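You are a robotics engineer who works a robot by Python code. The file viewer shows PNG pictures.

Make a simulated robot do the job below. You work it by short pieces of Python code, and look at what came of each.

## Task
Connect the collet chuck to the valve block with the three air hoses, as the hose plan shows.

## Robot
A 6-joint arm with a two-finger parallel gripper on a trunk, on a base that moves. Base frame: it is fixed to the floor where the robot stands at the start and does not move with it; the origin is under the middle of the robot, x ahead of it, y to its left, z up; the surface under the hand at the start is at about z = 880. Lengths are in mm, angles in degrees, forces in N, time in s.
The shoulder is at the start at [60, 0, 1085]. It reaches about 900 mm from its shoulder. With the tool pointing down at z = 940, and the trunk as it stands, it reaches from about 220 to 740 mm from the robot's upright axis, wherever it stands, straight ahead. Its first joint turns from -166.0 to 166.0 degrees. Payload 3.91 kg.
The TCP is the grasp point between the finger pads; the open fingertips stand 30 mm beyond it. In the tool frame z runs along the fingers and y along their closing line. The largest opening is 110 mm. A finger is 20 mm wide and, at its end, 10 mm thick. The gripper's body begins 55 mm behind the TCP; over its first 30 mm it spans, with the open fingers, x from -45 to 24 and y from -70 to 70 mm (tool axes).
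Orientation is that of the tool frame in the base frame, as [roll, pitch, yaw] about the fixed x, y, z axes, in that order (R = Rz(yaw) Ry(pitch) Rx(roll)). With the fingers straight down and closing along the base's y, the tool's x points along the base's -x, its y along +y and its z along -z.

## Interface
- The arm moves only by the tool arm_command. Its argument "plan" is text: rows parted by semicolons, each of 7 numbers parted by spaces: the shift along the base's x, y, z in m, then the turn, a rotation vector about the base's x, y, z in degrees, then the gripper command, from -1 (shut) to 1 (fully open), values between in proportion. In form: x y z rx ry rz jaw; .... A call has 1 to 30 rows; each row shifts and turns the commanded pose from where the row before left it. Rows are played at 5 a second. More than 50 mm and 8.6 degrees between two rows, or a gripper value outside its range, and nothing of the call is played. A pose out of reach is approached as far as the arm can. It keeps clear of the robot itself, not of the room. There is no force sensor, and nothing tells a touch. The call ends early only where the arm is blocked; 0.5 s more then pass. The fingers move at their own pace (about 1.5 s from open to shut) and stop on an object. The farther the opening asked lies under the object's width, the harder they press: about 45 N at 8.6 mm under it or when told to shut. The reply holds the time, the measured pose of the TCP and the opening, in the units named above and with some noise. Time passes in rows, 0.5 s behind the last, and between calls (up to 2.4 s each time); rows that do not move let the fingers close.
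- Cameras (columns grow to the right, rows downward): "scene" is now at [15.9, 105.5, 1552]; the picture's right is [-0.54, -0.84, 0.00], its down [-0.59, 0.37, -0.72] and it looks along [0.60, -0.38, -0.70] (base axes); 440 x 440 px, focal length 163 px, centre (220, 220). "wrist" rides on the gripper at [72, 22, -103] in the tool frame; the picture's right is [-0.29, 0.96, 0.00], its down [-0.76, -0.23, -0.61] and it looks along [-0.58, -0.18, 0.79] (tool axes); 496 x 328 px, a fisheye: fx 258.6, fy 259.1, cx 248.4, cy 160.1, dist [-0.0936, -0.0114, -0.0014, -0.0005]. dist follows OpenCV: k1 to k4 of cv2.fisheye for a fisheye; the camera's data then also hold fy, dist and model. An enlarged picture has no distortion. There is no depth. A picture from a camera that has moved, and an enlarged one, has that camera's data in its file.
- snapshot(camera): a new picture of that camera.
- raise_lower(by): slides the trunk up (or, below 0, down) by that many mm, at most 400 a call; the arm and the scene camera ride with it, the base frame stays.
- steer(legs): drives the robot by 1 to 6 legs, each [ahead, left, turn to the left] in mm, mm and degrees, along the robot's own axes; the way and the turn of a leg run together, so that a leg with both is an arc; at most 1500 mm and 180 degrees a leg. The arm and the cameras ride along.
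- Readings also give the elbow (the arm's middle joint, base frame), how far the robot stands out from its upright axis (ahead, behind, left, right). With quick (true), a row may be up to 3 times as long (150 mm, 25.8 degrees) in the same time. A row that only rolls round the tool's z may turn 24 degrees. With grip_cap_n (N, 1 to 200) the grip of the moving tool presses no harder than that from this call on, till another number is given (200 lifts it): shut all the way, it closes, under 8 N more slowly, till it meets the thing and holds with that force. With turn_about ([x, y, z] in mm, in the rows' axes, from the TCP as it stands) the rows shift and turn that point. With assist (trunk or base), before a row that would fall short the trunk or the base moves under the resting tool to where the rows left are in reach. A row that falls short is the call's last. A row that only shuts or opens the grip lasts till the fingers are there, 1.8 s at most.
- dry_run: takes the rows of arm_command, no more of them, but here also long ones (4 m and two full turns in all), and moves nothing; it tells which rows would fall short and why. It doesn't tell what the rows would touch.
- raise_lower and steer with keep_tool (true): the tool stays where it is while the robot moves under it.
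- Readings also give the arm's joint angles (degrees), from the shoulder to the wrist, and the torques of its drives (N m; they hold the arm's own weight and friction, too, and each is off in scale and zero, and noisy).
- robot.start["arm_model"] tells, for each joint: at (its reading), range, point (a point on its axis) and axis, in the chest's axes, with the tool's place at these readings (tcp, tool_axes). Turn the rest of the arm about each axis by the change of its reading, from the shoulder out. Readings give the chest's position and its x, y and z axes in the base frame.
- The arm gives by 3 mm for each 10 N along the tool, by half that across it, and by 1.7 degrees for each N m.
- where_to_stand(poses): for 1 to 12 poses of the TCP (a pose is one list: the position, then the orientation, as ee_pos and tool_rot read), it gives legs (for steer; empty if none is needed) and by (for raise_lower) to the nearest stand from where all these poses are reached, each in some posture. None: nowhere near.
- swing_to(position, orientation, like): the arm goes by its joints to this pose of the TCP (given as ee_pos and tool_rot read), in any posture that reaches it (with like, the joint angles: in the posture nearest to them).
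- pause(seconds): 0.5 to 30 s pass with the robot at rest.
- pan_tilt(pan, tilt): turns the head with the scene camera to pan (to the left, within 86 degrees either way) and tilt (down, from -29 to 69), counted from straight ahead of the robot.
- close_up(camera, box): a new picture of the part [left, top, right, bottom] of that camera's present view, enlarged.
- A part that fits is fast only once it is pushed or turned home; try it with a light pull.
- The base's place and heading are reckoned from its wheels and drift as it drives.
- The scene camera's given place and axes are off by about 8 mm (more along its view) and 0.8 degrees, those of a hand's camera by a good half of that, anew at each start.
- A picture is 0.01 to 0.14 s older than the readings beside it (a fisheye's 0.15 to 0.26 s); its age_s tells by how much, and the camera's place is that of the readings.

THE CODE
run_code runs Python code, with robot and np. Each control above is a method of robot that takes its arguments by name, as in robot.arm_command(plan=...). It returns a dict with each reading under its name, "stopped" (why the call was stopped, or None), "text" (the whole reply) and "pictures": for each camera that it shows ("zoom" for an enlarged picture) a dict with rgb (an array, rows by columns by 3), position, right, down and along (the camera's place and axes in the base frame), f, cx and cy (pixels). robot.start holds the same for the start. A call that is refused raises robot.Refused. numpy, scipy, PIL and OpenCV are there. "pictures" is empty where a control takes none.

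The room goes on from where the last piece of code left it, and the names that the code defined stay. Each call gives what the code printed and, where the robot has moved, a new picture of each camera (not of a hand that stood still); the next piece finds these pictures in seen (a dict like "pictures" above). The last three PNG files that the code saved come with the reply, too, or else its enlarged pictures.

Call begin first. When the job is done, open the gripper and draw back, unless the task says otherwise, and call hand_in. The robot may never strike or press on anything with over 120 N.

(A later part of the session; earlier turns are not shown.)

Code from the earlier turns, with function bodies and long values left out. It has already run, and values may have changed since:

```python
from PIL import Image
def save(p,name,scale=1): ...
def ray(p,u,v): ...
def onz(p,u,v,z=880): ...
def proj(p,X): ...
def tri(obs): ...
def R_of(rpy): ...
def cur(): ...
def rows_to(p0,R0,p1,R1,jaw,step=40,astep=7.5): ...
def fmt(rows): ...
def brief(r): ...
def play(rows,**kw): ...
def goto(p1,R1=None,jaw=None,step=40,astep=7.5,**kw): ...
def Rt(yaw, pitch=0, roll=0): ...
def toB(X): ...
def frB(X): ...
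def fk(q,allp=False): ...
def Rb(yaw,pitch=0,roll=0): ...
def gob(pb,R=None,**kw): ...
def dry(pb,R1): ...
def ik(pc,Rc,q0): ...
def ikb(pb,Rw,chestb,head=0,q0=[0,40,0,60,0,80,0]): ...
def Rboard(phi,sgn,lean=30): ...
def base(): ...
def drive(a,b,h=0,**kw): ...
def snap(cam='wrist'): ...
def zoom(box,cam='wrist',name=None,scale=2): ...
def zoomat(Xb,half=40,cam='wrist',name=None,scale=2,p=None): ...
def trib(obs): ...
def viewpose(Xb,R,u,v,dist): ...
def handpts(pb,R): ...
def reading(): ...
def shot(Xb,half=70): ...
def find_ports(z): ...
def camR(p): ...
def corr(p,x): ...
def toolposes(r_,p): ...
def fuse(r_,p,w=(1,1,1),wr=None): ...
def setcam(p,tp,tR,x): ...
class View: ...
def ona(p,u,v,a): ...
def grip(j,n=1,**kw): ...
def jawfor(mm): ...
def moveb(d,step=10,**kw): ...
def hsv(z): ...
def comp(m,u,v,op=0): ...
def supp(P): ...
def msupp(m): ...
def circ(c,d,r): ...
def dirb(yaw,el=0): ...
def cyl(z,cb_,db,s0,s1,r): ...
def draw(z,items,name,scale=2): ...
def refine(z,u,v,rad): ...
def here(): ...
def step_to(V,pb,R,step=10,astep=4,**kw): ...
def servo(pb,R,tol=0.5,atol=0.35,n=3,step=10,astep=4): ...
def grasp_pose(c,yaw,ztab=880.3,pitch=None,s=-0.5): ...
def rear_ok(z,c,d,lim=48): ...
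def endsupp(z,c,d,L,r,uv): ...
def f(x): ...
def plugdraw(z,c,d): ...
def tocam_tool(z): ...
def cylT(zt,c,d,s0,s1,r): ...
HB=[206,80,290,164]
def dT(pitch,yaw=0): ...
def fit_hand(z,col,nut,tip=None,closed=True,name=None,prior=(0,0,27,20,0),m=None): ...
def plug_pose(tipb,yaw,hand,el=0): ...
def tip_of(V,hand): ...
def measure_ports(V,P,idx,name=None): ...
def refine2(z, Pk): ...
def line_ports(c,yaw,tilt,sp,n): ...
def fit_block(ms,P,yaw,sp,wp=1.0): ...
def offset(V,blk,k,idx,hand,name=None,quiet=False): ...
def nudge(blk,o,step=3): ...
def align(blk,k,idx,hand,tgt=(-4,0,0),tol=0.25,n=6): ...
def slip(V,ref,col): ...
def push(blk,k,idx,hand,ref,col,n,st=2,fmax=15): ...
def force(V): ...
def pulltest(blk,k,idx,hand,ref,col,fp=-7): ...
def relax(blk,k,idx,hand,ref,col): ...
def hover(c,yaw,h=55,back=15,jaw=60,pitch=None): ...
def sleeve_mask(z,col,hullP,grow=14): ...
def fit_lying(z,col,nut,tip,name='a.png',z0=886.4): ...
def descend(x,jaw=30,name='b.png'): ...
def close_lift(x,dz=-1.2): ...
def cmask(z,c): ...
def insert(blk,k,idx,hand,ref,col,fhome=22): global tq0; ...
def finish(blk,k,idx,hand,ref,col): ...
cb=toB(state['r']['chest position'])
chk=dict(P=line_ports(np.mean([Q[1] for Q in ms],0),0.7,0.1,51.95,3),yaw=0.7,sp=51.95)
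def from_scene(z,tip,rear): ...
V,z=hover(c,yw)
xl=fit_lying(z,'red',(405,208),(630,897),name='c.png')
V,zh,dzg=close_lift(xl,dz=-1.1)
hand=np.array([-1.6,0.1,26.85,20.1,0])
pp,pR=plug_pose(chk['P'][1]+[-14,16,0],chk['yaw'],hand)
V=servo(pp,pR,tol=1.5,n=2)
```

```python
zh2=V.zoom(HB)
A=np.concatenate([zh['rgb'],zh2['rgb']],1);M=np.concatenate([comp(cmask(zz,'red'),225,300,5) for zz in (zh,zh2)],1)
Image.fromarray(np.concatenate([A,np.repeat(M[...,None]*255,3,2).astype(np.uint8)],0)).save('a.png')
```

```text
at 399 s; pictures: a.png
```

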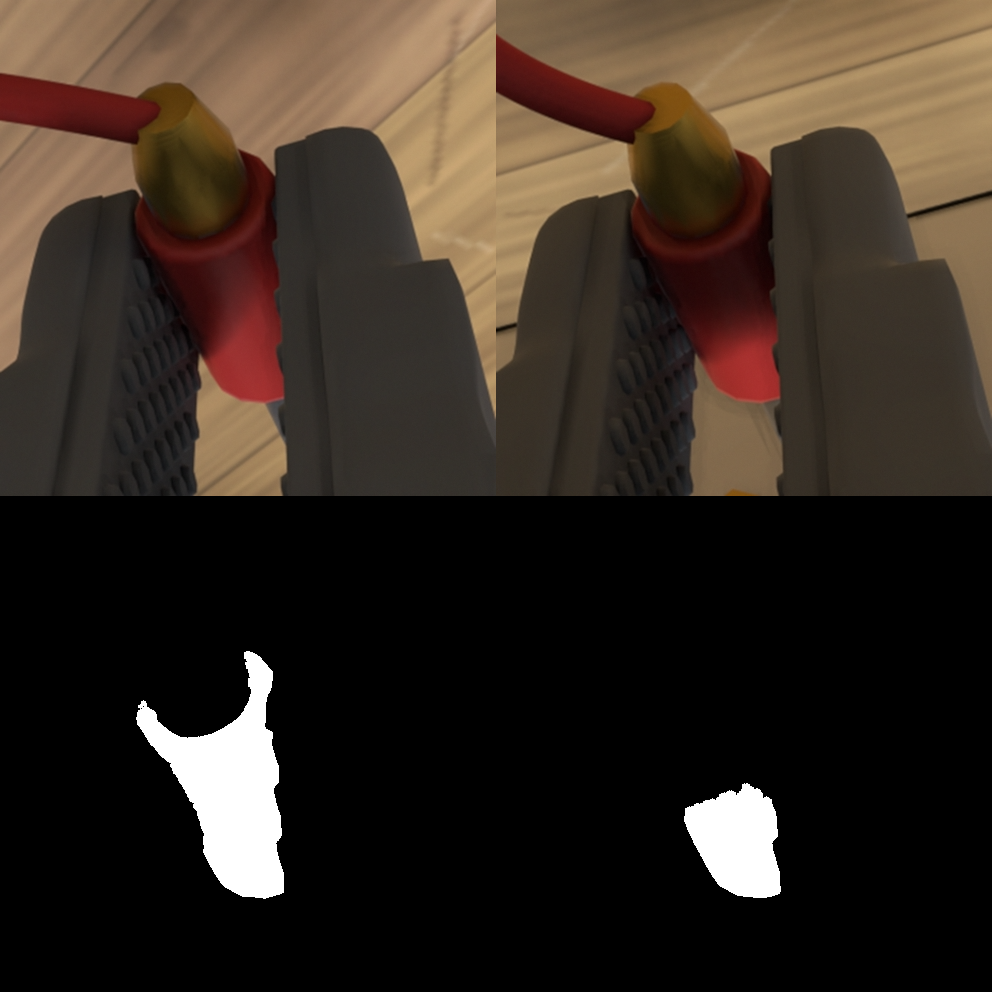

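```python
def slip(V,ref,col):
    z=V.zoom(HB);a=msupp(comp(cmask(z,col),250,370,5));b=msupp(comp(cmask(ref,col),250,370,5))
    return np.round([(a-b)[9]/z['f']*150,(a-b)[12]/z['f']*150],2)
print(slip(V,zh,'red'))
chk['P']=chk['P']+np.array([-0.5,0.5,-0.2])
V,o,ok=insert(chk,1,[0],hand,zh,'red');print(ok)
V.zoom([206,90,290,174],'a.png',1)
zoom([275,185,345,255],'scene','b.png')
```

```text
[-0.1  -0.06]
tip-port (in,left,up) [-6.33 -0.35  0.51] axis yaw/el [-0.01 -0.25] tq [0.02, -24.0, 0.06, -6.65, 0.22, -0.26, -0.01] gap 12.4 |  [-0.3   0.76 -0.23] yaw 0.71 tilt 0.1 res 0.0
tip-port (in,left,up) [-4.02  0.46 -0.22] axis yaw/el [ 0.   -0.25] tq [0.09, -23.86, 0.21, -6.59, 0.19, -0.28, -0.01] gap 12.4 |  [-0.47  0.89 -0.45] yaw 0.72 tilt 0.11 res 0.0
tip-port (in,left,up) [-1.94  0.03 -0.33] axis yaw/el [-0.07 -0.22] tq [-0.52, -24.29, 0.09, -6.44, 0.14, -0.29, 0.03] gap 12.4 |  [-0.23  0.69 -0.12] yaw 0.71 tilt 0.1 res 0.0
      F~0.0
tip-port (in,left,up) [-0.27  0.74 -0.18] axis yaw/el [-0.05 -0.16] tq [0.05, -24.1, 0.05, -6.52, 0.19, -0.28, 0.0] gap 12.4 |  [0.07 0.33 0.21] yaw 0.7 tilt 0.1 res 0.0
      F~-0.0
tip-port (in,left,up) [1.31 0.15 0.15] axis yaw/el [-0.04 -0.23] tq [-0.25, -23.83, 0.05, -6.47, 0.23, -0.32, 0.0] gap 12.4 |  [-0.38  0.55 -0.39] yaw 0.71 tilt 0.11 res 0.0
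      F~0.2
tip-port (in,left,up) [ 3.82 -0.08  0.36] axis yaw/el [-0.01 -0.2 ] tq [0.45, -24.16, 0.07, -6.66, 0.14, -0.37, -0.02] gap 12.4 |  [-0.07  0.01 -0.1 ] yaw 0.7 tilt 0.1 res 0.0
      F~0.4
tip-port (in,left,up) [ 5.79 -0.14  0.32] axis yaw/el [ 0.01 -0.17] tq [0.4, -24.07, 0.1, -6.95, 0.06, -0.46, 0.05] gap 12.4 |  [0.13 0.36 0.32] yaw 0.69 tilt 0.09 res 0.0
      F~0.8
tip-port (in,left,up) [8.99 0.21 0.34] axis yaw/el [-0.04 -0.37] tq [-0.92, -24.76, 0.04, -7.37, 0.45, -0.69, 0.02] gap 12.4 |  [-0.57  0.92 -0.52] yaw 0.72 tilt 0.11 res 0.0
      F~1.9 slip [-0.1  -0.04] None
tip-port (in,left,up) [10.37  0.12  0.42] axis yaw/el [ 0.1  -0.35] tq [-0.79, -24.52, 0.32, -8.19, 0.54, -1.32, 0.04] gap 12.4 |  [-0.22  0.09 -0.28] yaw 0.71 tilt 0.11 res 0.0
      F~4.8 slip [-0.1  -0.07] None
tip-port (in,left,up) [14.57  0.06  0.55] axis yaw/el [ 0.08 -0.22] tq [-0.3, -24.34, 0.05, -7.53, 0.36, -0.92, 0.03] gap 12.4 |  [-0.11  0.38 -0.03] yaw 0.7 tilt 0.1 res 0.0
      F~2.9 slip [ 0.   -0.08] None
tip-port (in,left,up) [15.76  0.1   0.66] axis yaw/el [-0.04 -0.48] tq [-1.77, -25.22, 0.09, -8.2, 0.78, -1.18, 0.0] gap 12.4 |  [0.2  0.62 0.47] yaw 0.69 tilt 0.09 res 0.0
      F~4.1 slip [ 0.   -0.08] None
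tip-port (in,left,up) [17.03  0.13  0.42] axis yaw/el [ 0.06 -0.73] tq [-2.1, -25.6, 0.07, -9.51, 1.02, -2.1, 0.03] gap 12.4 |  [-0.43  0.   -0.56] yaw 0.72 tilt 0.11 res 0.0
      F~8.3 slip [ 0.1  -0.08] None
tip-port (in,left,up) [18.15  0.09  0.63] axis yaw/el [ 0.16 -0.81] tq [-3.22, -25.72, 0.13, -10.47, 1.33, -2.81, 0.09] gap 12.4 |  [-0.38  0.39 -0.37] yaw 0.71 tilt 0.11 res 0.0
      F~11.6 slip [ 0.   -0.09] None
tip-port (in,left,up) [22.67  0.11  0.46] axis yaw/el [ 0.12 -0.77] tq [-2.21, -26.43, 0.07, -10.24, 1.11, -2.29, 0.07] gap 12.4 |  [-0.17  0.15 -0.16] yaw 0.71 tilt 0.1 res 0.0
      F~9.2 slip [ 0.1 -0.1] None
tip-port (in,left,up) [25.86  0.07  0.42] axis yaw/el [ 0.11 -0.59] tq [-2.06, -25.41, 0.13, -9.59, 0.95, -2.18, 0.06] gap 12.4 |  [-0.16  0.05 -0.18] yaw 0.71 tilt 0.1 res 0.0
      F~8.7 slip [-0.1  -0.15] None
tip-port (in,left,up) [28.09  0.05  0.37] axis yaw/el [ 0.06 -0.78] tq [-2.76, -26.49, -0.08, -10.35, 1.22, -2.63, 0.05] gap 12.4 |  [ 0.06 -0.04  0.05] yaw 0.7 tilt 0.1 res 0.0
      F~10.8 slip [-0.1  -0.13] None
tip-port (in,left,up) [28.47  0.16  0.07] axis yaw/el [ 0.23 -1.03] tq [-3.9, -26.9, -0.04, -12.52, 1.65, -4.06, 0.11] gap 12.4 |  [ 0.13 -0.16  0.11] yaw 0.7 tilt 0.1 res 0.0
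      F~17.3 slip [-0.1  -0.16] None
tip-port (in,left,up) [28.65  0.17 -0.25] axis yaw/el [ 0.21 -1.23] tq [-6.27, -27.29, 0.03, -13.56, 2.22, -4.67, 0.15] gap 12.4 |  [-0.07  0.19 -0.02] yaw 0.7 tilt 0.1 res 0.0
      F~20.1 slip [-0.1  -0.16] None
tip-port (in,left,up) [28.51  0.1  -0.29] axis yaw/el [ 0.18 -1.52] tq [-7.56, -27.96, 0.03, -14.76, 2.71, -5.46, 0.11] gap 12.4 |  [-0.46 -0.04 -0.56] yaw 0.72 tilt 0.11 res 0.0
      F~23.8 slip [-0.1  -0.12] None
True
at 421 s; pictures: scene, wrist, a.png, b.png
```

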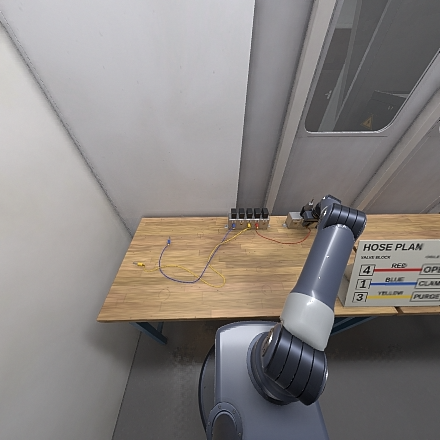

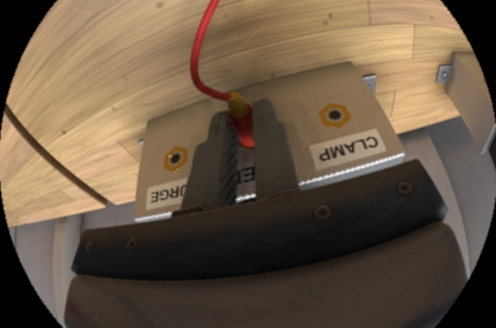

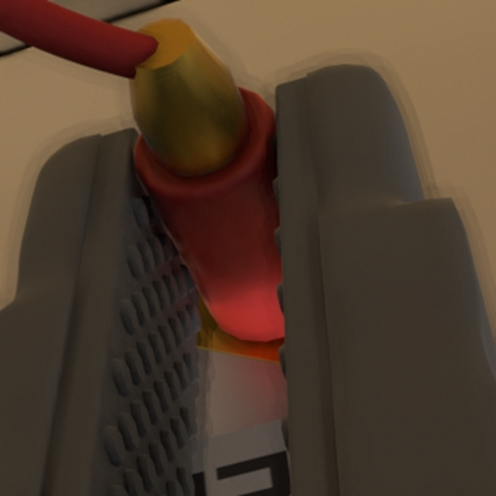

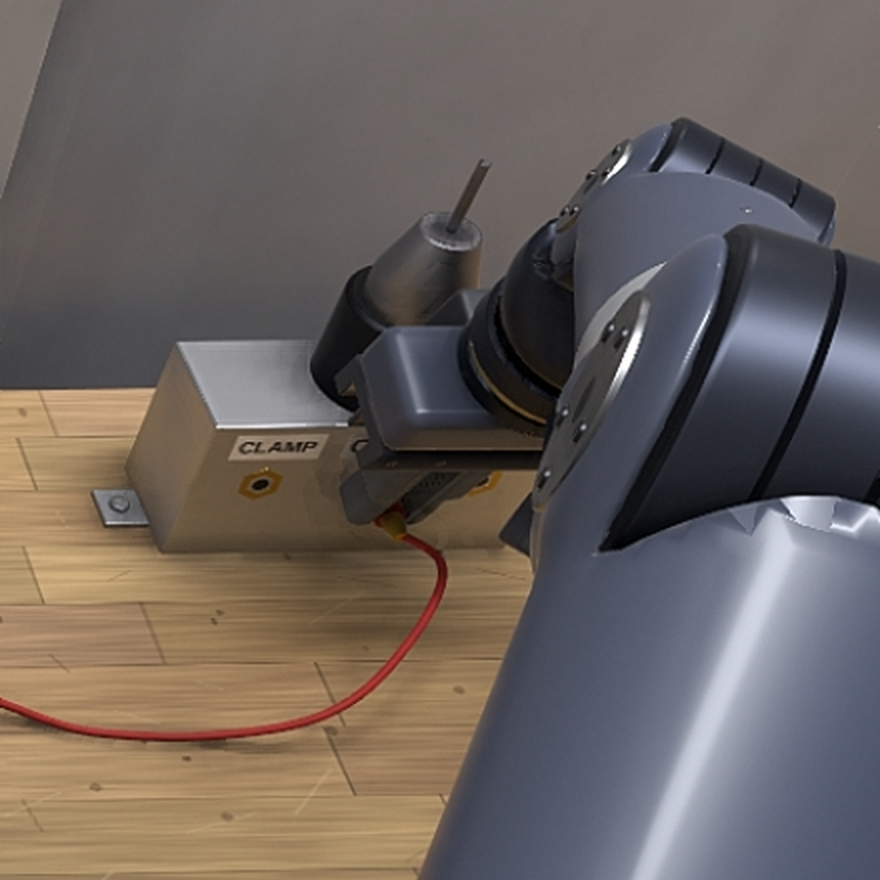

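```python
finish(chk,1,[0,2],hand,zh,'red')
gob([620,-440,1060],step=25)
gob([600,0,1080],Rb(30,20),step=35)
gob([510,330,1060],Rb(78,20),step=35)
V,z=hover(np.array([506,393,886.4]),79)
```

```text
tip-port (in,left,up) [28.26  0.07 -0.01] axis yaw/el [ 0.13 -0.36] tq [1.31, -25.03, -0.06, -7.41, 0.08, -0.57, 0.0] gap 12.4 |  [-1.3  -0.01  0.13] yaw 0.83 tilt 0.2 res 0.02
      F~1.3
tip-port (in,left,up) [27.85  0.06  0.1 ] axis yaw/el [0.04 0.21] tq [4.53, -24.71, -0.08, -5.0, -0.92, 1.01, 0.03] gap 12.4 |  [-0.51  0.27 -0.04] yaw 0.81 tilt 0.18 res 0.01
   light pull F~-5.9 depth 27.85
tip-port (in,left,up) [28.28  0.06 -0.16] axis yaw/el [ 0.2  -0.98] tq [-3.62, -26.91, 0.0, -11.79, 1.48, -3.38, 0.11] gap 12.4 |  [-1.34  0.33 -0.23] yaw 0.82 tilt 0.19 res 0.02
   reseat F~14.2 depth 28.28
tip-port (in,left,up) [28.3   0.1   0.08] axis yaw/el [ 0.22 -0.17] tq [3.21, -25.1, 0.07, -6.36, -0.39, -0.54, 0.02] gap 12.4 |  [-0.37 -0.28  0.13] yaw 0.88 tilt 0.23 res 0.02
      F~1.2
t 438.0 pos [476.0, -745.7, 956.5] rot [179.6, 19.9, 158.3] gap 30.8 stopped None q [32.6, 69.7, 0.0, 41.7, 14.0, 52.7, -40.5]
t 440.1 pos [464.6, -741.6, 998.1] rot [179.6, 19.8, 158.3] gap 30.8 stopped None q [33.2, 64.3, 0.0, 44.8, 13.8, 55.1, -40.4]
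   bench [ 713.03 -507.35  998.1 ] tq [0.21, -23.55, -0.12, -7.24, 0.21, -0.21, -0.01]
t 442.5 pos [403.5, -645.5, 1061.3] rot [179.6, 19.9, 158.3] gap 30.8 stopped None q [32.6, 42.4, 0.0, 74.5, 15.2, 47.4, -42.3]
   bench [ 619.81 -441.95 1061.3 ]
t 446.2 pos [555.0, -228.3, 1082.0] rot [-179.9, 19.7, -172.6] gap 30.8 stopped None q [-18.1, 31.6, 0.0, 89.1, 5.8, 40.0, -15.5]
   bench [ 600.12    1.47 1082.  ]
t 448.8 pos [596.1, 108.0, 1056.9] rot [-179.8, 20.2, -124.1] gap 30.8 stopped None q [-48.8, 50.8, 0.0, 60.3, 12.3, 51.7, -35.8]
   bench [ 509.39  327.9  1056.9 ]
t 449.8 pos [604.6, 148.8, 966.7] rot [-179.8, 19.9, -123.6] gap 59.5 stopped None q [-51.9, 62.2, 0.0, 55.2, 12.5, 45.2, -34.5]
   bench [501.63 368.84 966.7 ]
at 450 s; pictures: scene, wrist, c.png, a.png
```

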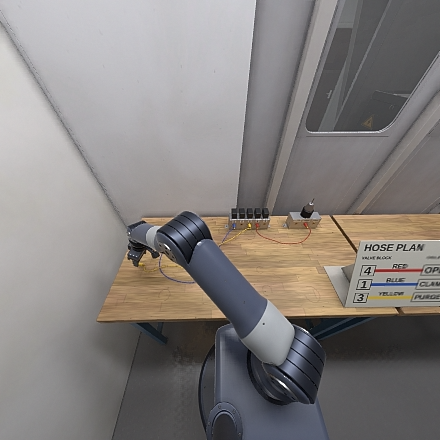

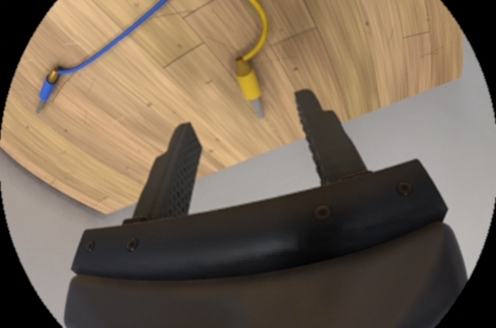

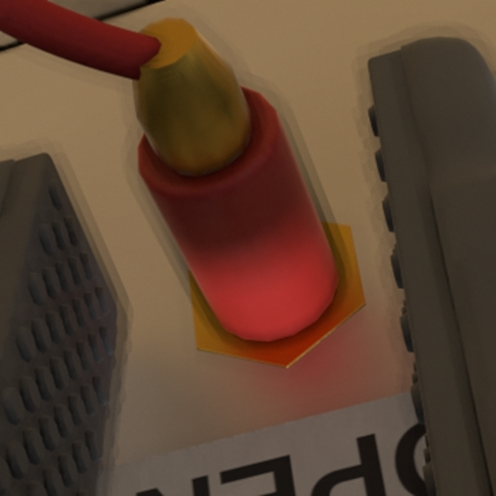

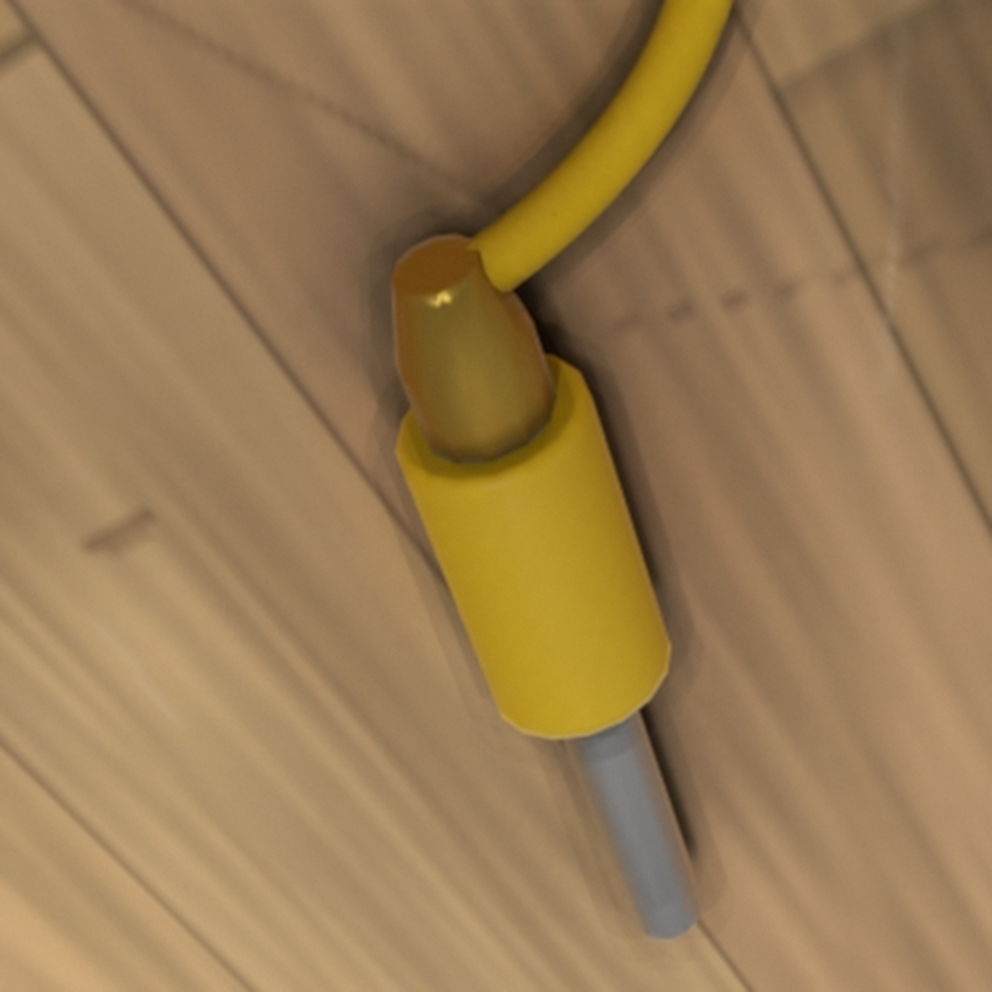

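```python
xl=fit_lying(z,'yellow',(437,265),(676,937),name='c.png')
V,zg=descend(xl)
```

```text
lying [503.76 395.35 886.71  78.48   0.15] rms 0.37
t 451.0 pos [604.7, 148.8, 966.8] rot [-179.9, 19.8, -123.7] gap 30.5 stopped None q [-51.9, 62.2, 0.0, 55.1, 12.5, 45.4, -34.5]
servo [502.09 384.86 926.83] err [0.48 0.05 0.41] 0.29 gap 30.5 q [-52.9, 68.3, 0.0, 50.4, 12.1, 43.9, -33.0]
servo [501.62 385.04 912.01] err [ 0.01  0.23 -0.41] 0.22 gap 30.5 q [-52.8, 69.7, 0.0, 50.5, 13.0, 42.2, -33.9]
plug in tool [-1.16 -0.07 27.38] [0.15, -24.13, 0.13, -6.24, 0.17, -0.34, -0.03]
at 457 s; pictures: scene, wrist, c.png, b.png
```

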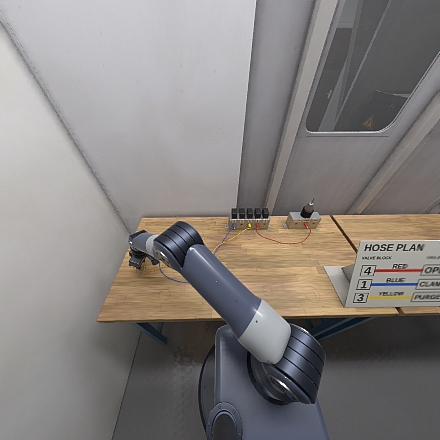

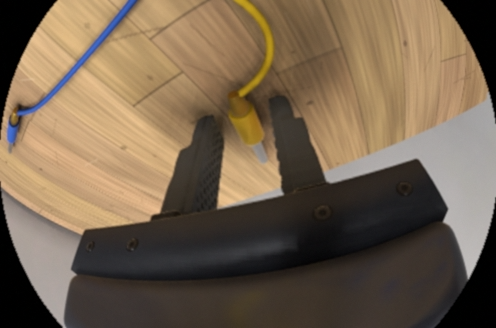

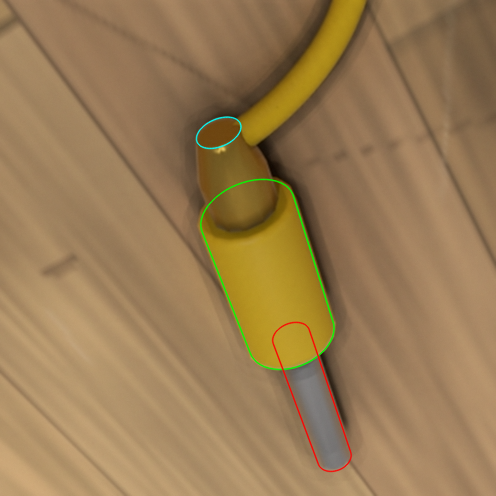

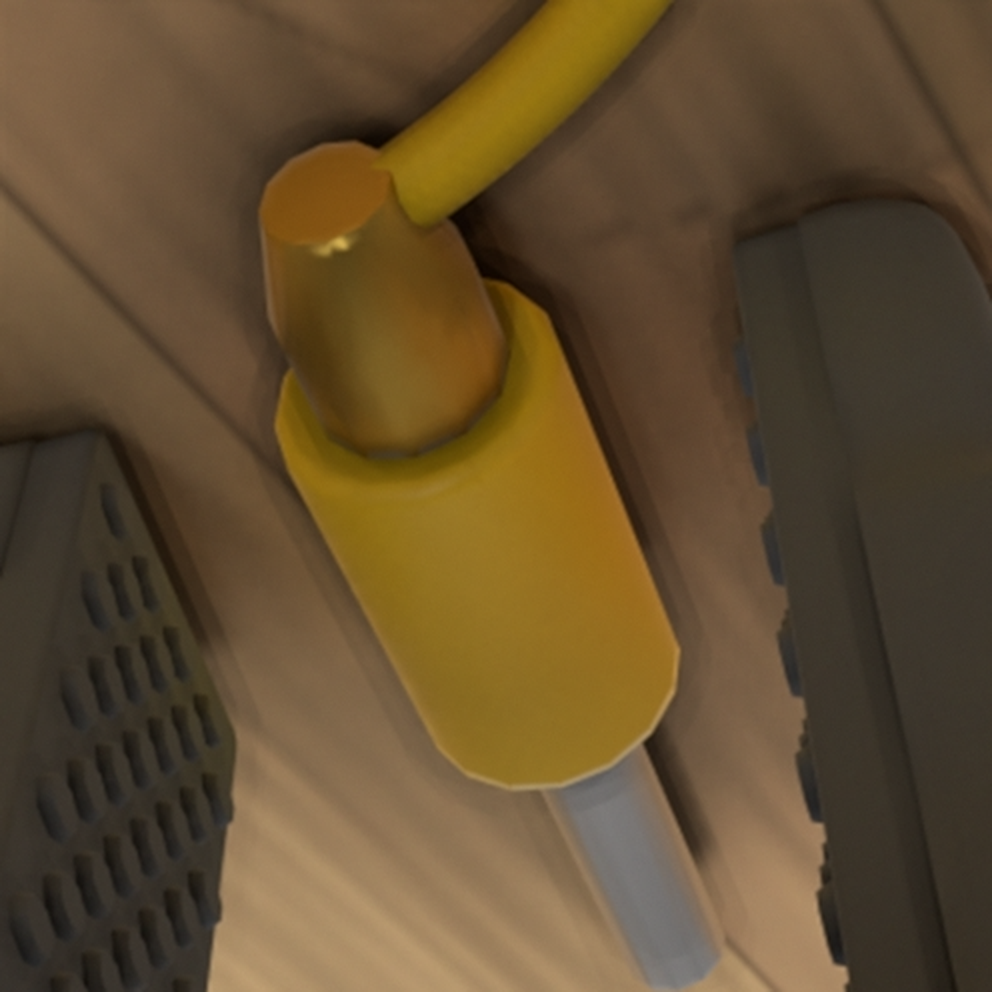

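```python
V,zh,dzg=close_lift(xl,dz=-0.4)
for pb in ([480,400,1150],[440,400,1290]):
    print(ikb(pb,Rb(70,20),cb,q0=V.r['joint angles']))
gob([480,400,1150],Rb(75,20),step=20)
gob([440,390,1270],Rb(70,20),step=15)
zs=zoom([80,195,290,330],'scene','b.png')
```

```text
t 456.9 pos [611.7, 163.2, 911.6] rot [179.8, 20.2, -124.2] gap 30.5 stopped None q [-52.8, 69.7, 0.0, 50.5, 13.0, 42.2, -33.9]
   bench [502.68 384.86 911.6 ] tq [0.06, -24.21, 0.12, -6.08, 0.14, -0.32, 0.02]
t 457.9 pos [611.9, 163.0, 911.6] rot [179.7, 20.1, -124.2] gap 12.3 stopped None q [-52.7, 69.7, 0.0, 50.4, 13.0, 42.3, -33.9]
at grip [502.41 384.78 912.3 ] plug below tcp 25.588446300115606 [0.0, -24.21, 0.06, -6.37, 0.12, -0.29, 0.01]
t 460.1 pos [611.0, 163.2, 956.6] rot [179.7, 20.1, -124.2] gap 12.3 stopped None q [-52.8, 65.2, 0.0, 51.0, 12.1, 46.1, -32.7]
   bench [502.04 384.6  956.6 ] tq [0.39, -23.44, 0.17, -6.88, 0.17, -0.32, -0.04]
(array([-56.49,  52.57,   0.  ,  40.68,   4.97,  67.37, -14.63]), np.float64(9.386405327543724e-12))
(array([-59.77,  48.86,   0.  ,  23.37,   3.49,  88.1 ,  -9.74]), np.float64(1.6546895875997766e-13))
t 463.0 pos [595.6, 185.3, 1150.3] rot [-180.0, 20.0, -127.4] gap 12.3 stopped None q [-55.7, 52.3, 0.0, 40.9, 7.0, 67.9, -21.0]
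   bench [ 479.35  399.12 1150.3 ]
t 465.3 pos [557.3, 190.6, 1270.0] rot [-179.9, 19.9, -132.4] gap 12.3 stopped None q [-58.9, 45.5, 0.0, 32.4, 3.8, 82.4, -11.1]
   bench [ 441.94  389.36 1270.  ]
at 465 s; pictures: scene, wrist, a.png, b.png
```

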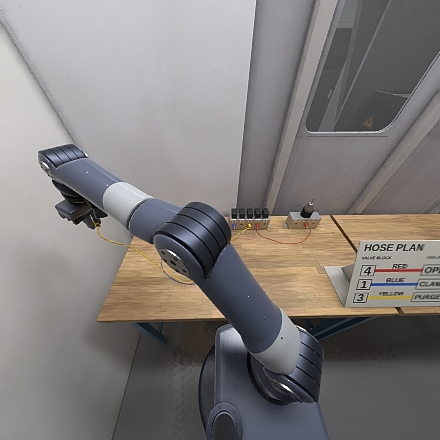

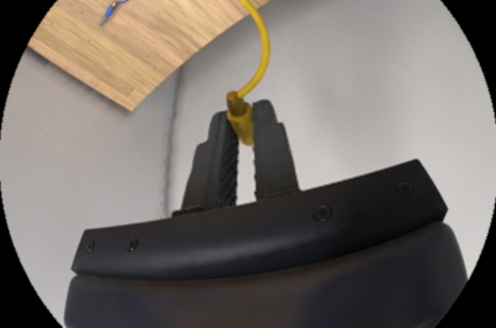

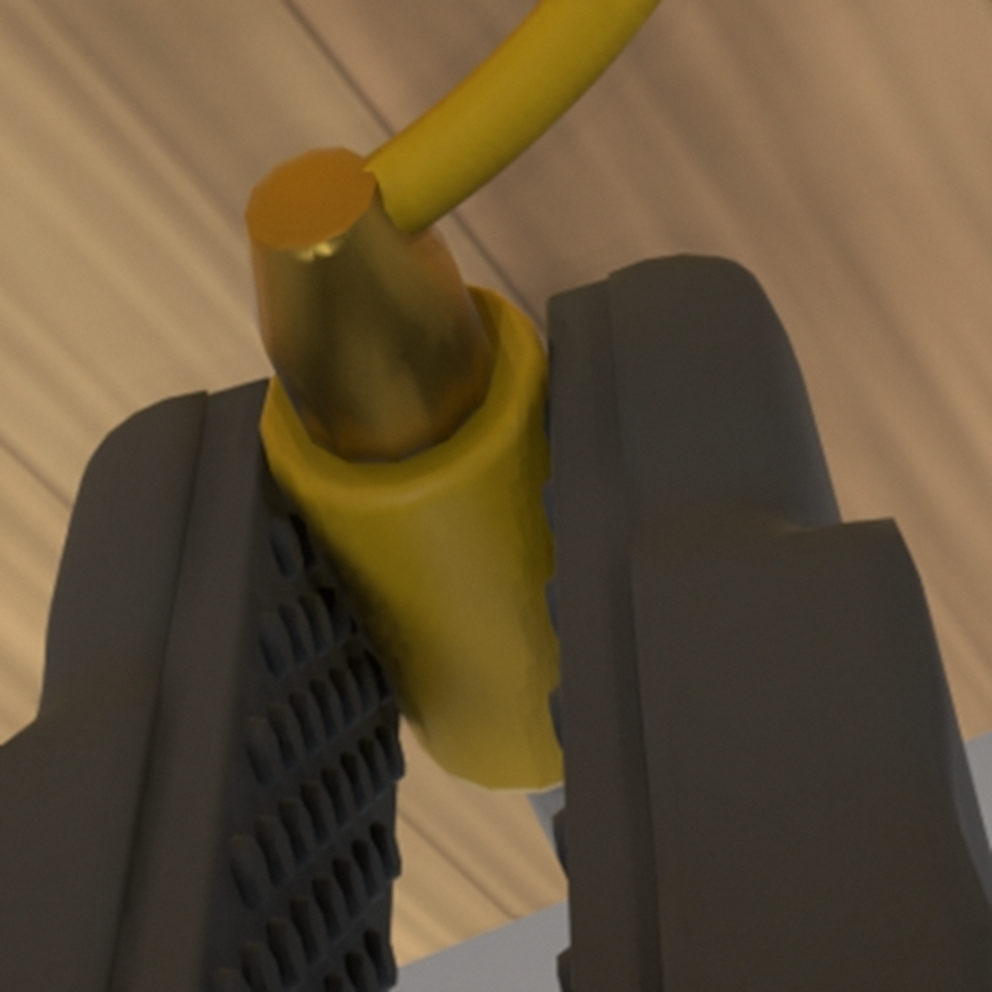

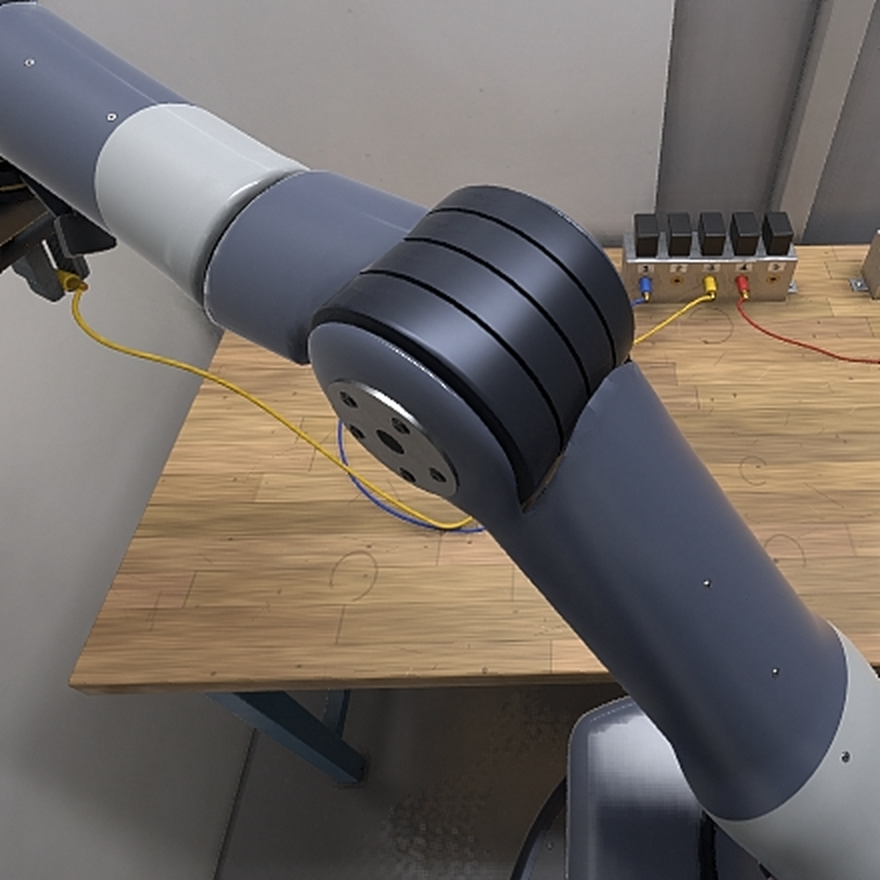

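```python
hand=np.array([-1.0,0.1,26.7,20.1,0])
gob([470,100,1250],Rb(35,20),step=25,astep=5)
gob([500,-230,1150],Rb(0,20),step=25,astep=5)
gob([590,-420,1040],Rb(0,20),step=20,astep=5)
V=View();print(slip(V,zh,'yellow'))
zs=zoom([110,185,330,330],'scene','b.png')
```

```text
t 468.3 pos [470.6, -87.8, 1250.3] rot [180.0, 20.5, -167.6] gap 12.3 stopped None q [-38.2, 10.3, 0.0, 86.0, -1.2, 63.3, 3.6]
   bench [ 468.38   98.97 1250.3 ]
t 472.7 pos [377.8, -402.4, 1149.1] rot [179.9, 19.4, 157.6] gap 12.3 stopped None q [10.7, 8.8, 0.0, 105.9, 5.0, 46.3, -13.6]
   bench [ 503.03 -227.19 1149.1 ]
t 475.8 pos [381.6, -613.4, 1038.3] rot [-179.8, 20.2, 157.6] gap 12.3 stopped None q [32.4, 39.4, 0.0, 84.9, 16.7, 39.4, -44.0]
   bench [ 587.29 -420.68 1038.3 ]
[0.42 0.32]
at 476 s; pictures: scene, wrist, b.png
```

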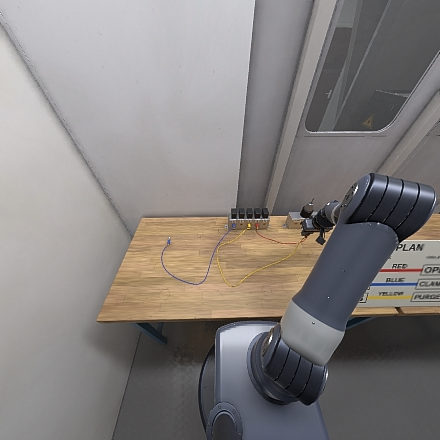

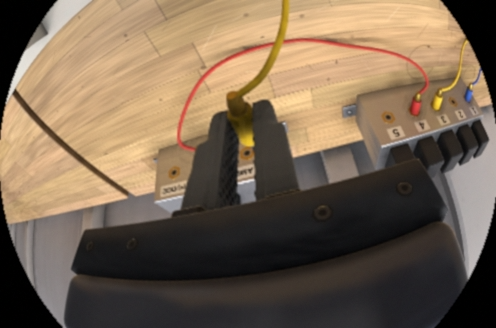

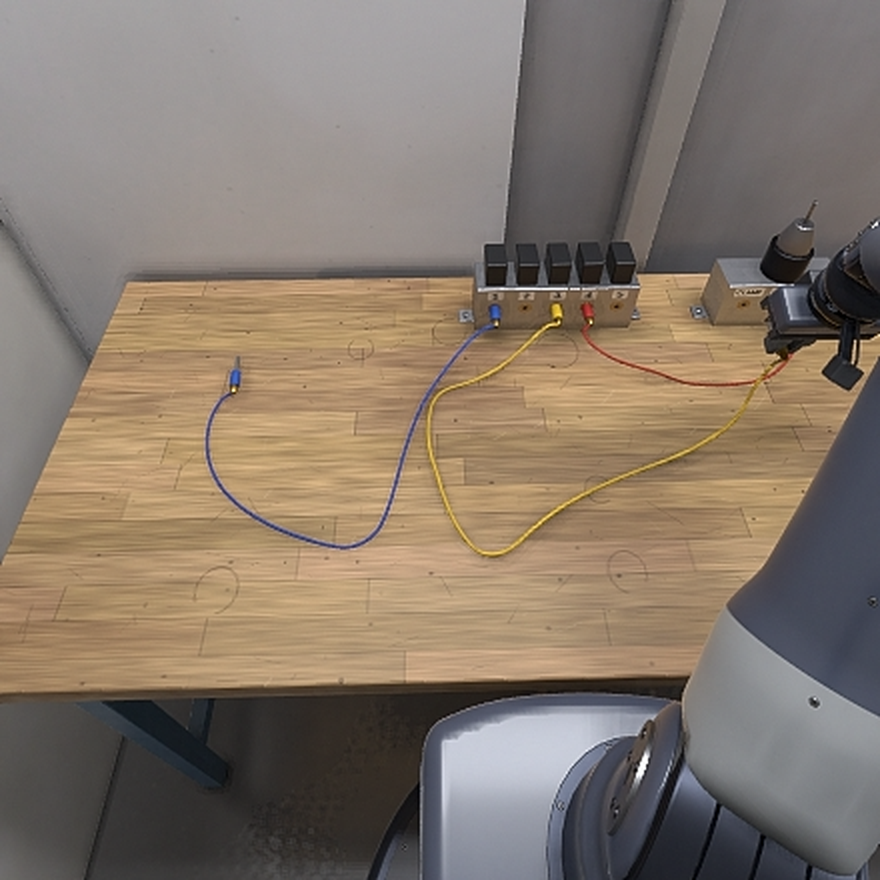

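```python
chk['P']=chk['P']+np.array([-0.3,0.2,0]);chk['yaw']=0.8
pp,pR=plug_pose(chk['P'][2]+[-14,16,0],chk['yaw'],hand)
gob([625,-540,1000],pR,step=20)
gob(pp+[-20,0,10],pR,step=20)
V=servo(pp,pR,tol=1.5,n=2)
o=offset(V,chk,2,[0,2],hand,'a.png');print(slip(V,zh,'yellow'))
zh2=V.zoom(HB);Image.fromarray(np.concatenate([zh['rgb'],zh2['rgb']],1)).save('c.png')
zs=zoom([250,175,400,325],'scene','b.png')
```

```text
t 478.8 pos [370.5, -737.2, 1002.0] rot [-179.9, 20.2, 158.1] gap 12.3 stopped None q [40.6, 55.6, 0.0, 61.8, 17.6, 48.4, -51.3]
   bench [ 624.41 -539.3  1002.  ]
t 479.9 pos [402.3, -756.4, 963.3] rot [180.0, 20.0, 158.6] gap 12.3 stopped None q [38.7, 64.1, 0.0, 52.2, 16.9, 49.3, -49.3]
   bench [ 661.14 -544.87  963.3 ]
servo [ 683.48 -543.25  955.67] err [0.12 0.64 1.15] 0.28 gap 12.3 q [37.3, 67.1, 0.0, 47.3, 15.7, 50.7, -46.3]
tip-port (in,left,up) [-14.25  17.48   0.81] axis yaw/el [-0.19 -0.19] tq [0.11, -24.46, -0.05, -6.62, 0.21, -0.28, -0.04] gap 12.3 |  [ 0.42 -0.78  0.14] yaw 0.83 tilt 0.14 res 0.01
[0.42 0.32]
at 482 s; pictures: scene, wrist, a.png, c.png, b.png
```

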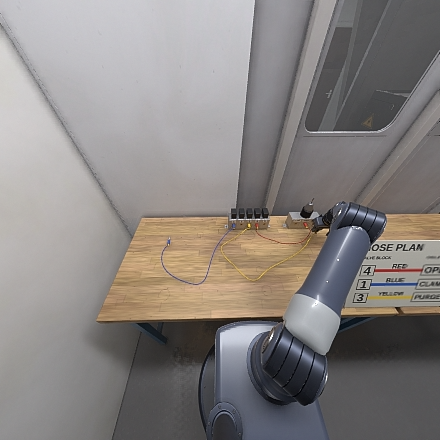

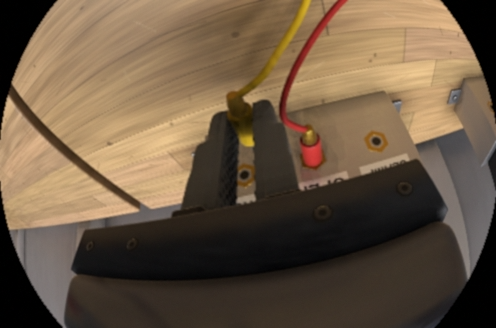

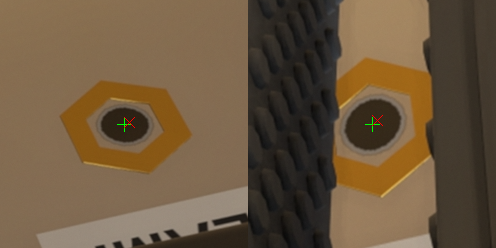

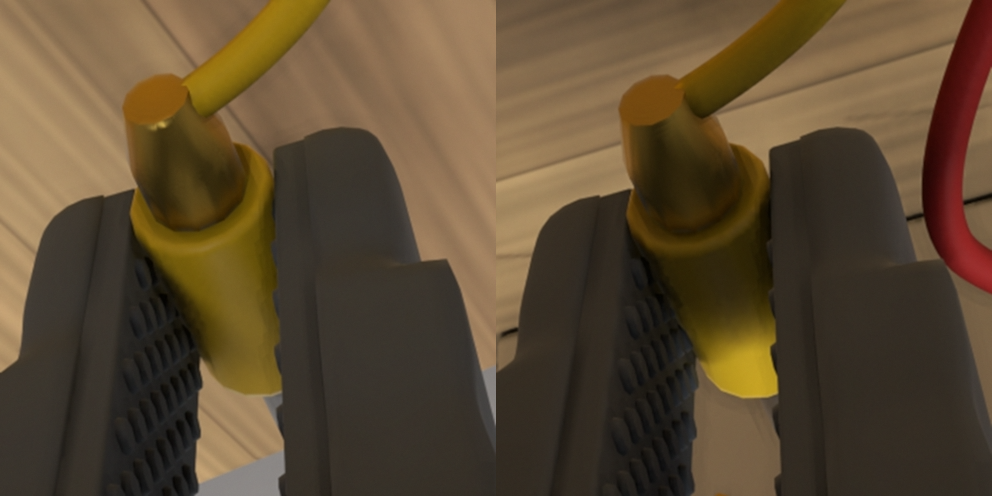

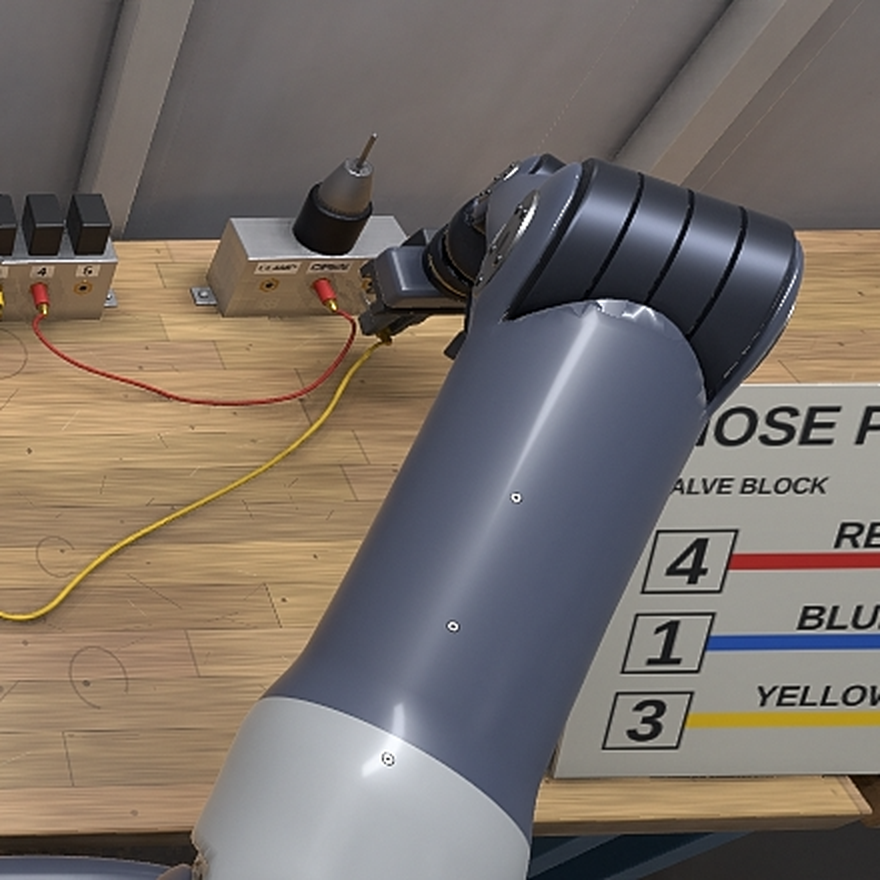

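```python
hand=np.array([-1.15,0.1,26.7,20.1,0]);zh=zh2
V,o,ok=insert(chk,2,[0],hand,zh,'yellow');print(ok)
V.zoom([206,90,290,174],'a.png',1)
```

```text
tip-port (in,left,up) [-7.3   1.73 -0.8 ] axis yaw/el [0.32 0.24] tq [-0.05, -25.23, 0.2, -6.88, 0.24, -0.29, 0.0] gap 12.3 |  [ 0.41 -0.68  0.07] yaw 0.79 tilt 0.1 res 0.0
tip-port (in,left,up) [-3.89 -1.07  0.32] axis yaw/el [0.27 0.21] tq [0.17, -25.28, 0.03, -7.02, 0.26, -0.24, -0.01] gap 12.3 |  [ 0.48 -0.67  0.16] yaw 0.78 tilt 0.1 res 0.0
tip-port (in,left,up) [-3.72 -0.09 -0.16] axis yaw/el [0.29 0.22] tq [-0.05, -25.24, 0.02, -6.94, 0.22, -0.21, -0.01] gap 12.3 |  [ 0.29 -0.31  0.19] yaw 0.79 tilt 0.1 res 0.0
tip-port (in,left,up) [-2.04 -0.01  0.32] axis yaw/el [0.28 0.24] tq [-0.26, -25.28, 0.13, -6.84, 0.22, -0.26, -0.01] gap 12.3 |  [ 0.38 -0.48  0.16] yaw 0.79 tilt 0.1 res 0.0
      F~0.2
tip-port (in,left,up) [-0.43 -0.55  0.64] axis yaw/el [0.26 0.22] tq [-0.05, -25.02, -0.02, -7.03, 0.26, -0.25, -0.01] gap 12.3 |  [ 0.59 -0.71  0.28] yaw 0.78 tilt 0.09 res 0.0
      F~0.2
tip-port (in,left,up) [ 2.14 -0.18 -0.01] axis yaw/el [0.32 0.24] tq [0.09, -25.46, 0.12, -6.92, 0.26, -0.29, 0.0] gap 12.3 |  [ 0.56 -0.58  0.33] yaw 0.78 tilt 0.09 res 0.0
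      F~0.4
tip-port (in,left,up) [ 3.56 -0.06  0.11] axis yaw/el [0.3  0.22] tq [0.12, -25.46, 0.0, -7.0, 0.22, -0.28, 0.0] gap 12.3 |  [ 0.35 -0.53  0.06] yaw 0.79 tilt 0.1 res 0.0
      F~0.3
tip-port (in,left,up) [5.44 0.21 0.13] axis yaw/el [0.29 0.23] tq [-0.1, -25.26, 0.06, -7.04, 0.28, -0.19, -0.02] gap 12.3 |  [ 0.48 -0.69  0.1 ] yaw 0.78 tilt 0.1 res 0.0
      F~-0.1
tip-port (in,left,up) [ 8.69 -0.05  0.19] axis yaw/el [0.27 0.31] tq [-0.65, -25.06, -0.03, -6.81, 0.35, -0.22, -0.03] gap 12.3 |  [ 0.7  -0.53  0.54] yaw 0.78 tilt 0.09 res 0.0
      F~0.0 slip [0.1  0.05] None
tip-port (in,left,up) [10.72  0.33 -0.22] axis yaw/el [0.19 0.05] tq [-1.91, -26.01, 0.22, -7.4, 0.74, -0.57, -0.04] gap 12.3 |  [ 0.61 -0.85  0.12] yaw 0.78 tilt 0.1 res 0.0
      F~1.7 slip [0.1 0.1] None
tip-port (in,left,up) [14.16  0.21 -0.23] axis yaw/el [0.34 0.04] tq [-0.99, -26.1, 0.2, -7.98, 0.55, -0.81, -0.01] gap 12.3 |  [ 0.54 -0.35  0.44] yaw 0.78 tilt 0.09 res 0.0
      F~2.8 slip [0.1  0.15] None
tip-port (in,left,up) [16.27  0.37 -0.29] axis yaw/el [0.24 0.09] tq [-1.88, -25.71, -0.03, -7.84, 0.73, -0.67, -0.02] gap 12.3 |  [ 0.66 -0.56  0.41] yaw 0.78 tilt 0.09 res 0.0
      F~2.1 slip [0.21 0.17] None
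tip-port (in,left,up) [17.51  0.14  0.2 ] axis yaw/el [ 0.28 -0.1 ] tq [-2.81, -25.97, 0.09, -8.62, 1.25, -1.12, -0.06] gap 12.4 |  [ 0.83 -0.93  0.29] yaw 0.77 tilt 0.09 res 0.01
      F~4.2 slip [0.1  0.18] None
tip-port (in,left,up) [19.01  0.13 -0.19] axis yaw/el [ 0.47 -0.43] tq [-3.43, -27.16, 0.0, -10.04, 1.45, -2.36, -0.01] gap 12.4 |  [-0.27  0.44  0.03] yaw 0.81 tilt 0.1 res 0.0
      F~9.9 slip [0.   0.13] None
tip-port (in,left,up) [22.87  0.05  0.04] axis yaw/el [ 0.29 -0.32] tq [-3.46, -27.12, 0.06, -9.47, 1.47, -1.77, -0.06] gap 12.4 |  [0.23 0.05 0.34] yaw 0.79 tilt 0.09 res 0.0
      F~7.2 slip [-0.1   0.09] None
tip-port (in,left,up) [25.51  0.16 -0.19] axis yaw/el [ 0.41 -0.37] tq [-2.85, -26.99, -0.04, -9.72, 1.23, -2.17, 0.05] gap 12.3 |  [-0.06  0.47  0.35] yaw 0.8 tilt 0.09 res 0.0
      F~9.0 slip [-0.21  0.  ] None
tip-port (in,left,up) [28.78  0.24 -0.34] axis yaw/el [ 0.44 -0.39] tq [-2.5, -27.55, 0.11, -9.67, 1.11, -2.33, 0.03] gap 12.3 |  [-0.26  0.64  0.25] yaw 0.81 tilt 0.09 res 0.0
      F~9.7 slip [-0.21  0.  ] None
tip-port (in,left,up) [29.17 -0.27  0.34] axis yaw/el [ 0.37 -0.38] tq [-3.61, -26.8, 0.12, -10.52, 1.45, -3.0, 0.06] gap 12.3 |  [0.55 0.04 0.7 ] yaw 0.78 tilt 0.09 res 0.0
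      F~12.8 slip [-0.42 -0.13] None
tip-port (in,left,up) [29.98  0.25 -0.38] axis yaw/el [ 0.45 -0.71] tq [-6.0, -27.02, 0.11, -11.82, 2.1, -4.02, 0.08] gap 12.3 |  [ 0.23 -0.06  0.22] yaw 0.79 tilt 0.1 res 0.0
      F~17.5 slip [-0.42 -0.13] None
tip-port (in,left,up) [29.65  0.02 -0.27] axis yaw/el [ 0.44 -0.89] tq [-7.6, -28.4, 0.07, -13.55, 2.6, -5.04, 0.08] gap 12.3 |  [ 0.39 -0.12  0.35] yaw 0.79 tilt 0.09 res 0.0
      F~22.2 slip [-0.52 -0.17] None
True
at 505 s; pictures: scene, wrist, a.png
```

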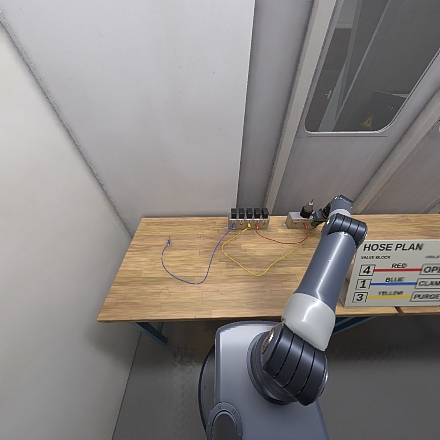

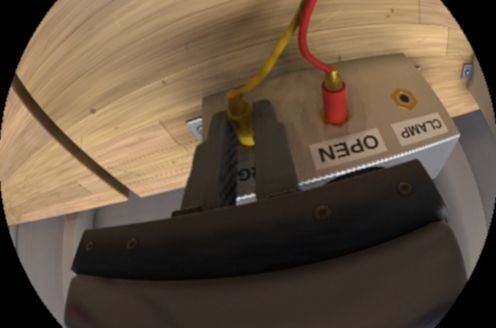

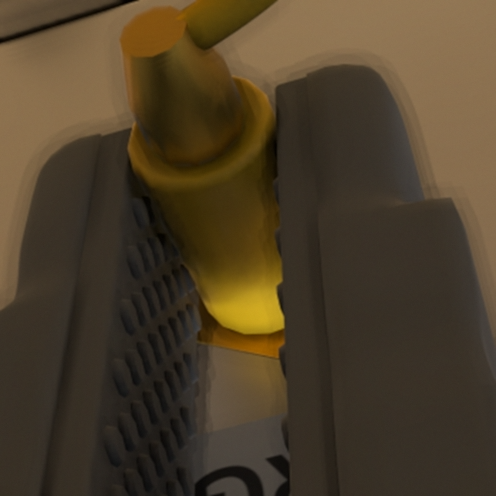

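```python
finish(chk,2,[0],hand,zh,'yellow')
gob([640,-480,1060],step=25)
gob([600,0,1070],Rb(5,20),step=35)
gob([610,260,1030],Rb(6,20),step=35)
V,z=hover(np.array([645,285,886.4]),6.5)
```

```text
tip-port (in,left,up) [29.92  0.2  -0.07] axis yaw/el [0.38 0.1 ] tq [1.25, -26.21, 0.21, -7.55, 0.12, -0.64, -0.02] gap 12.3 |  [ 0.71 -0.1   0.79] yaw 0.77 tilt 0.08 res 0.0
      F~2.0
tip-port (in,left,up) [29.07 -0.25  0.35] axis yaw/el [0.37 0.56] tq [3.71, -25.32, 0.08, -5.38, -0.79, 0.94, -0.02] gap 12.3 |  [-0.32  0.12 -0.3 ] yaw 0.81 tilt 0.11 res 0.0
   light pull F~-5.3 depth 29.07
tip-port (in,left,up) [29.29 -0.15 -0.  ] axis yaw/el [ 0.38 -0.51] tq [-3.43, -28.3, -0.19, -11.06, 1.44, -3.11, 0.05] gap 12.3 |  [-0.24 -0.71 -0.92] yaw 0.81 tilt 0.12 res 0.0
   reseat F~13.3 depth 29.29
tip-port (in,left,up) [29.48 -0.06  0.15] axis yaw/el [ 0.33 -0.03] tq [1.37, -28.37, -0.01, -8.33, 0.18, -0.77, 0.01] gap 12.3 |  [ 0.34 -0.52 -0.04] yaw 0.79 tilt 0.1 res 0.0
      F~2.6
t 519.4 pos [456.4, -795.0, 955.2] rot [-180.0, 20.3, 158.4] gap 30.3 stopped None q [36.3, 75.6, 0.0, 29.8, 14.2, 58.8, -42.9]
t 521.4 pos [445.4, -791.5, 999.2] rot [-180.0, 20.3, 158.4] gap 30.3 stopped None q [36.9, 70.0, 0.0, 33.2, 14.1, 61.0, -43.0]
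   bench [ 714.39 -560.8   999.2 ] tq [0.06, -24.58, 0.12, -7.49, 0.2, -0.22, 0.02]
t 523.0 pos [408.0, -687.6, 1060.7] rot [-179.8, 20.5, 158.5] gap 30.3 stopped None q [34.8, 47.3, 0.0, 66.2, 15.2, 50.5, -43.7]
   bench [ 640.08 -479.12 1060.7 ]
t 526.9 pos [554.9, -231.1, 1069.4] rot [179.9, 19.6, 162.0] gap 30.3 stopped None q [-21.5, 33.0, 0.0, 89.2, -8.6, 39.2, 22.6]
   bench [ 601.1    -1.16 1069.4 ]
t 529.0 pos [664.5, 5.5, 1029.9] rot [-179.6, 20.3, 164.0] gap 30.3 stopped None q [-45.1, 56.9, 0.0, 53.5, -15.7, 54.7, 46.2]
   bench [ 611.81  259.37 1029.9 ]
t 529.9 pos [681.8, 25.4, 967.5] rot [179.9, 19.7, 163.7] gap 60.6 stopped None q [-46.0, 65.8, 0.0, 47.5, -15.6, 52.2, 47.8]
   bench [620.18 284.38 967.5 ]
at 530 s; pictures: scene, wrist, c.png, a.png
```

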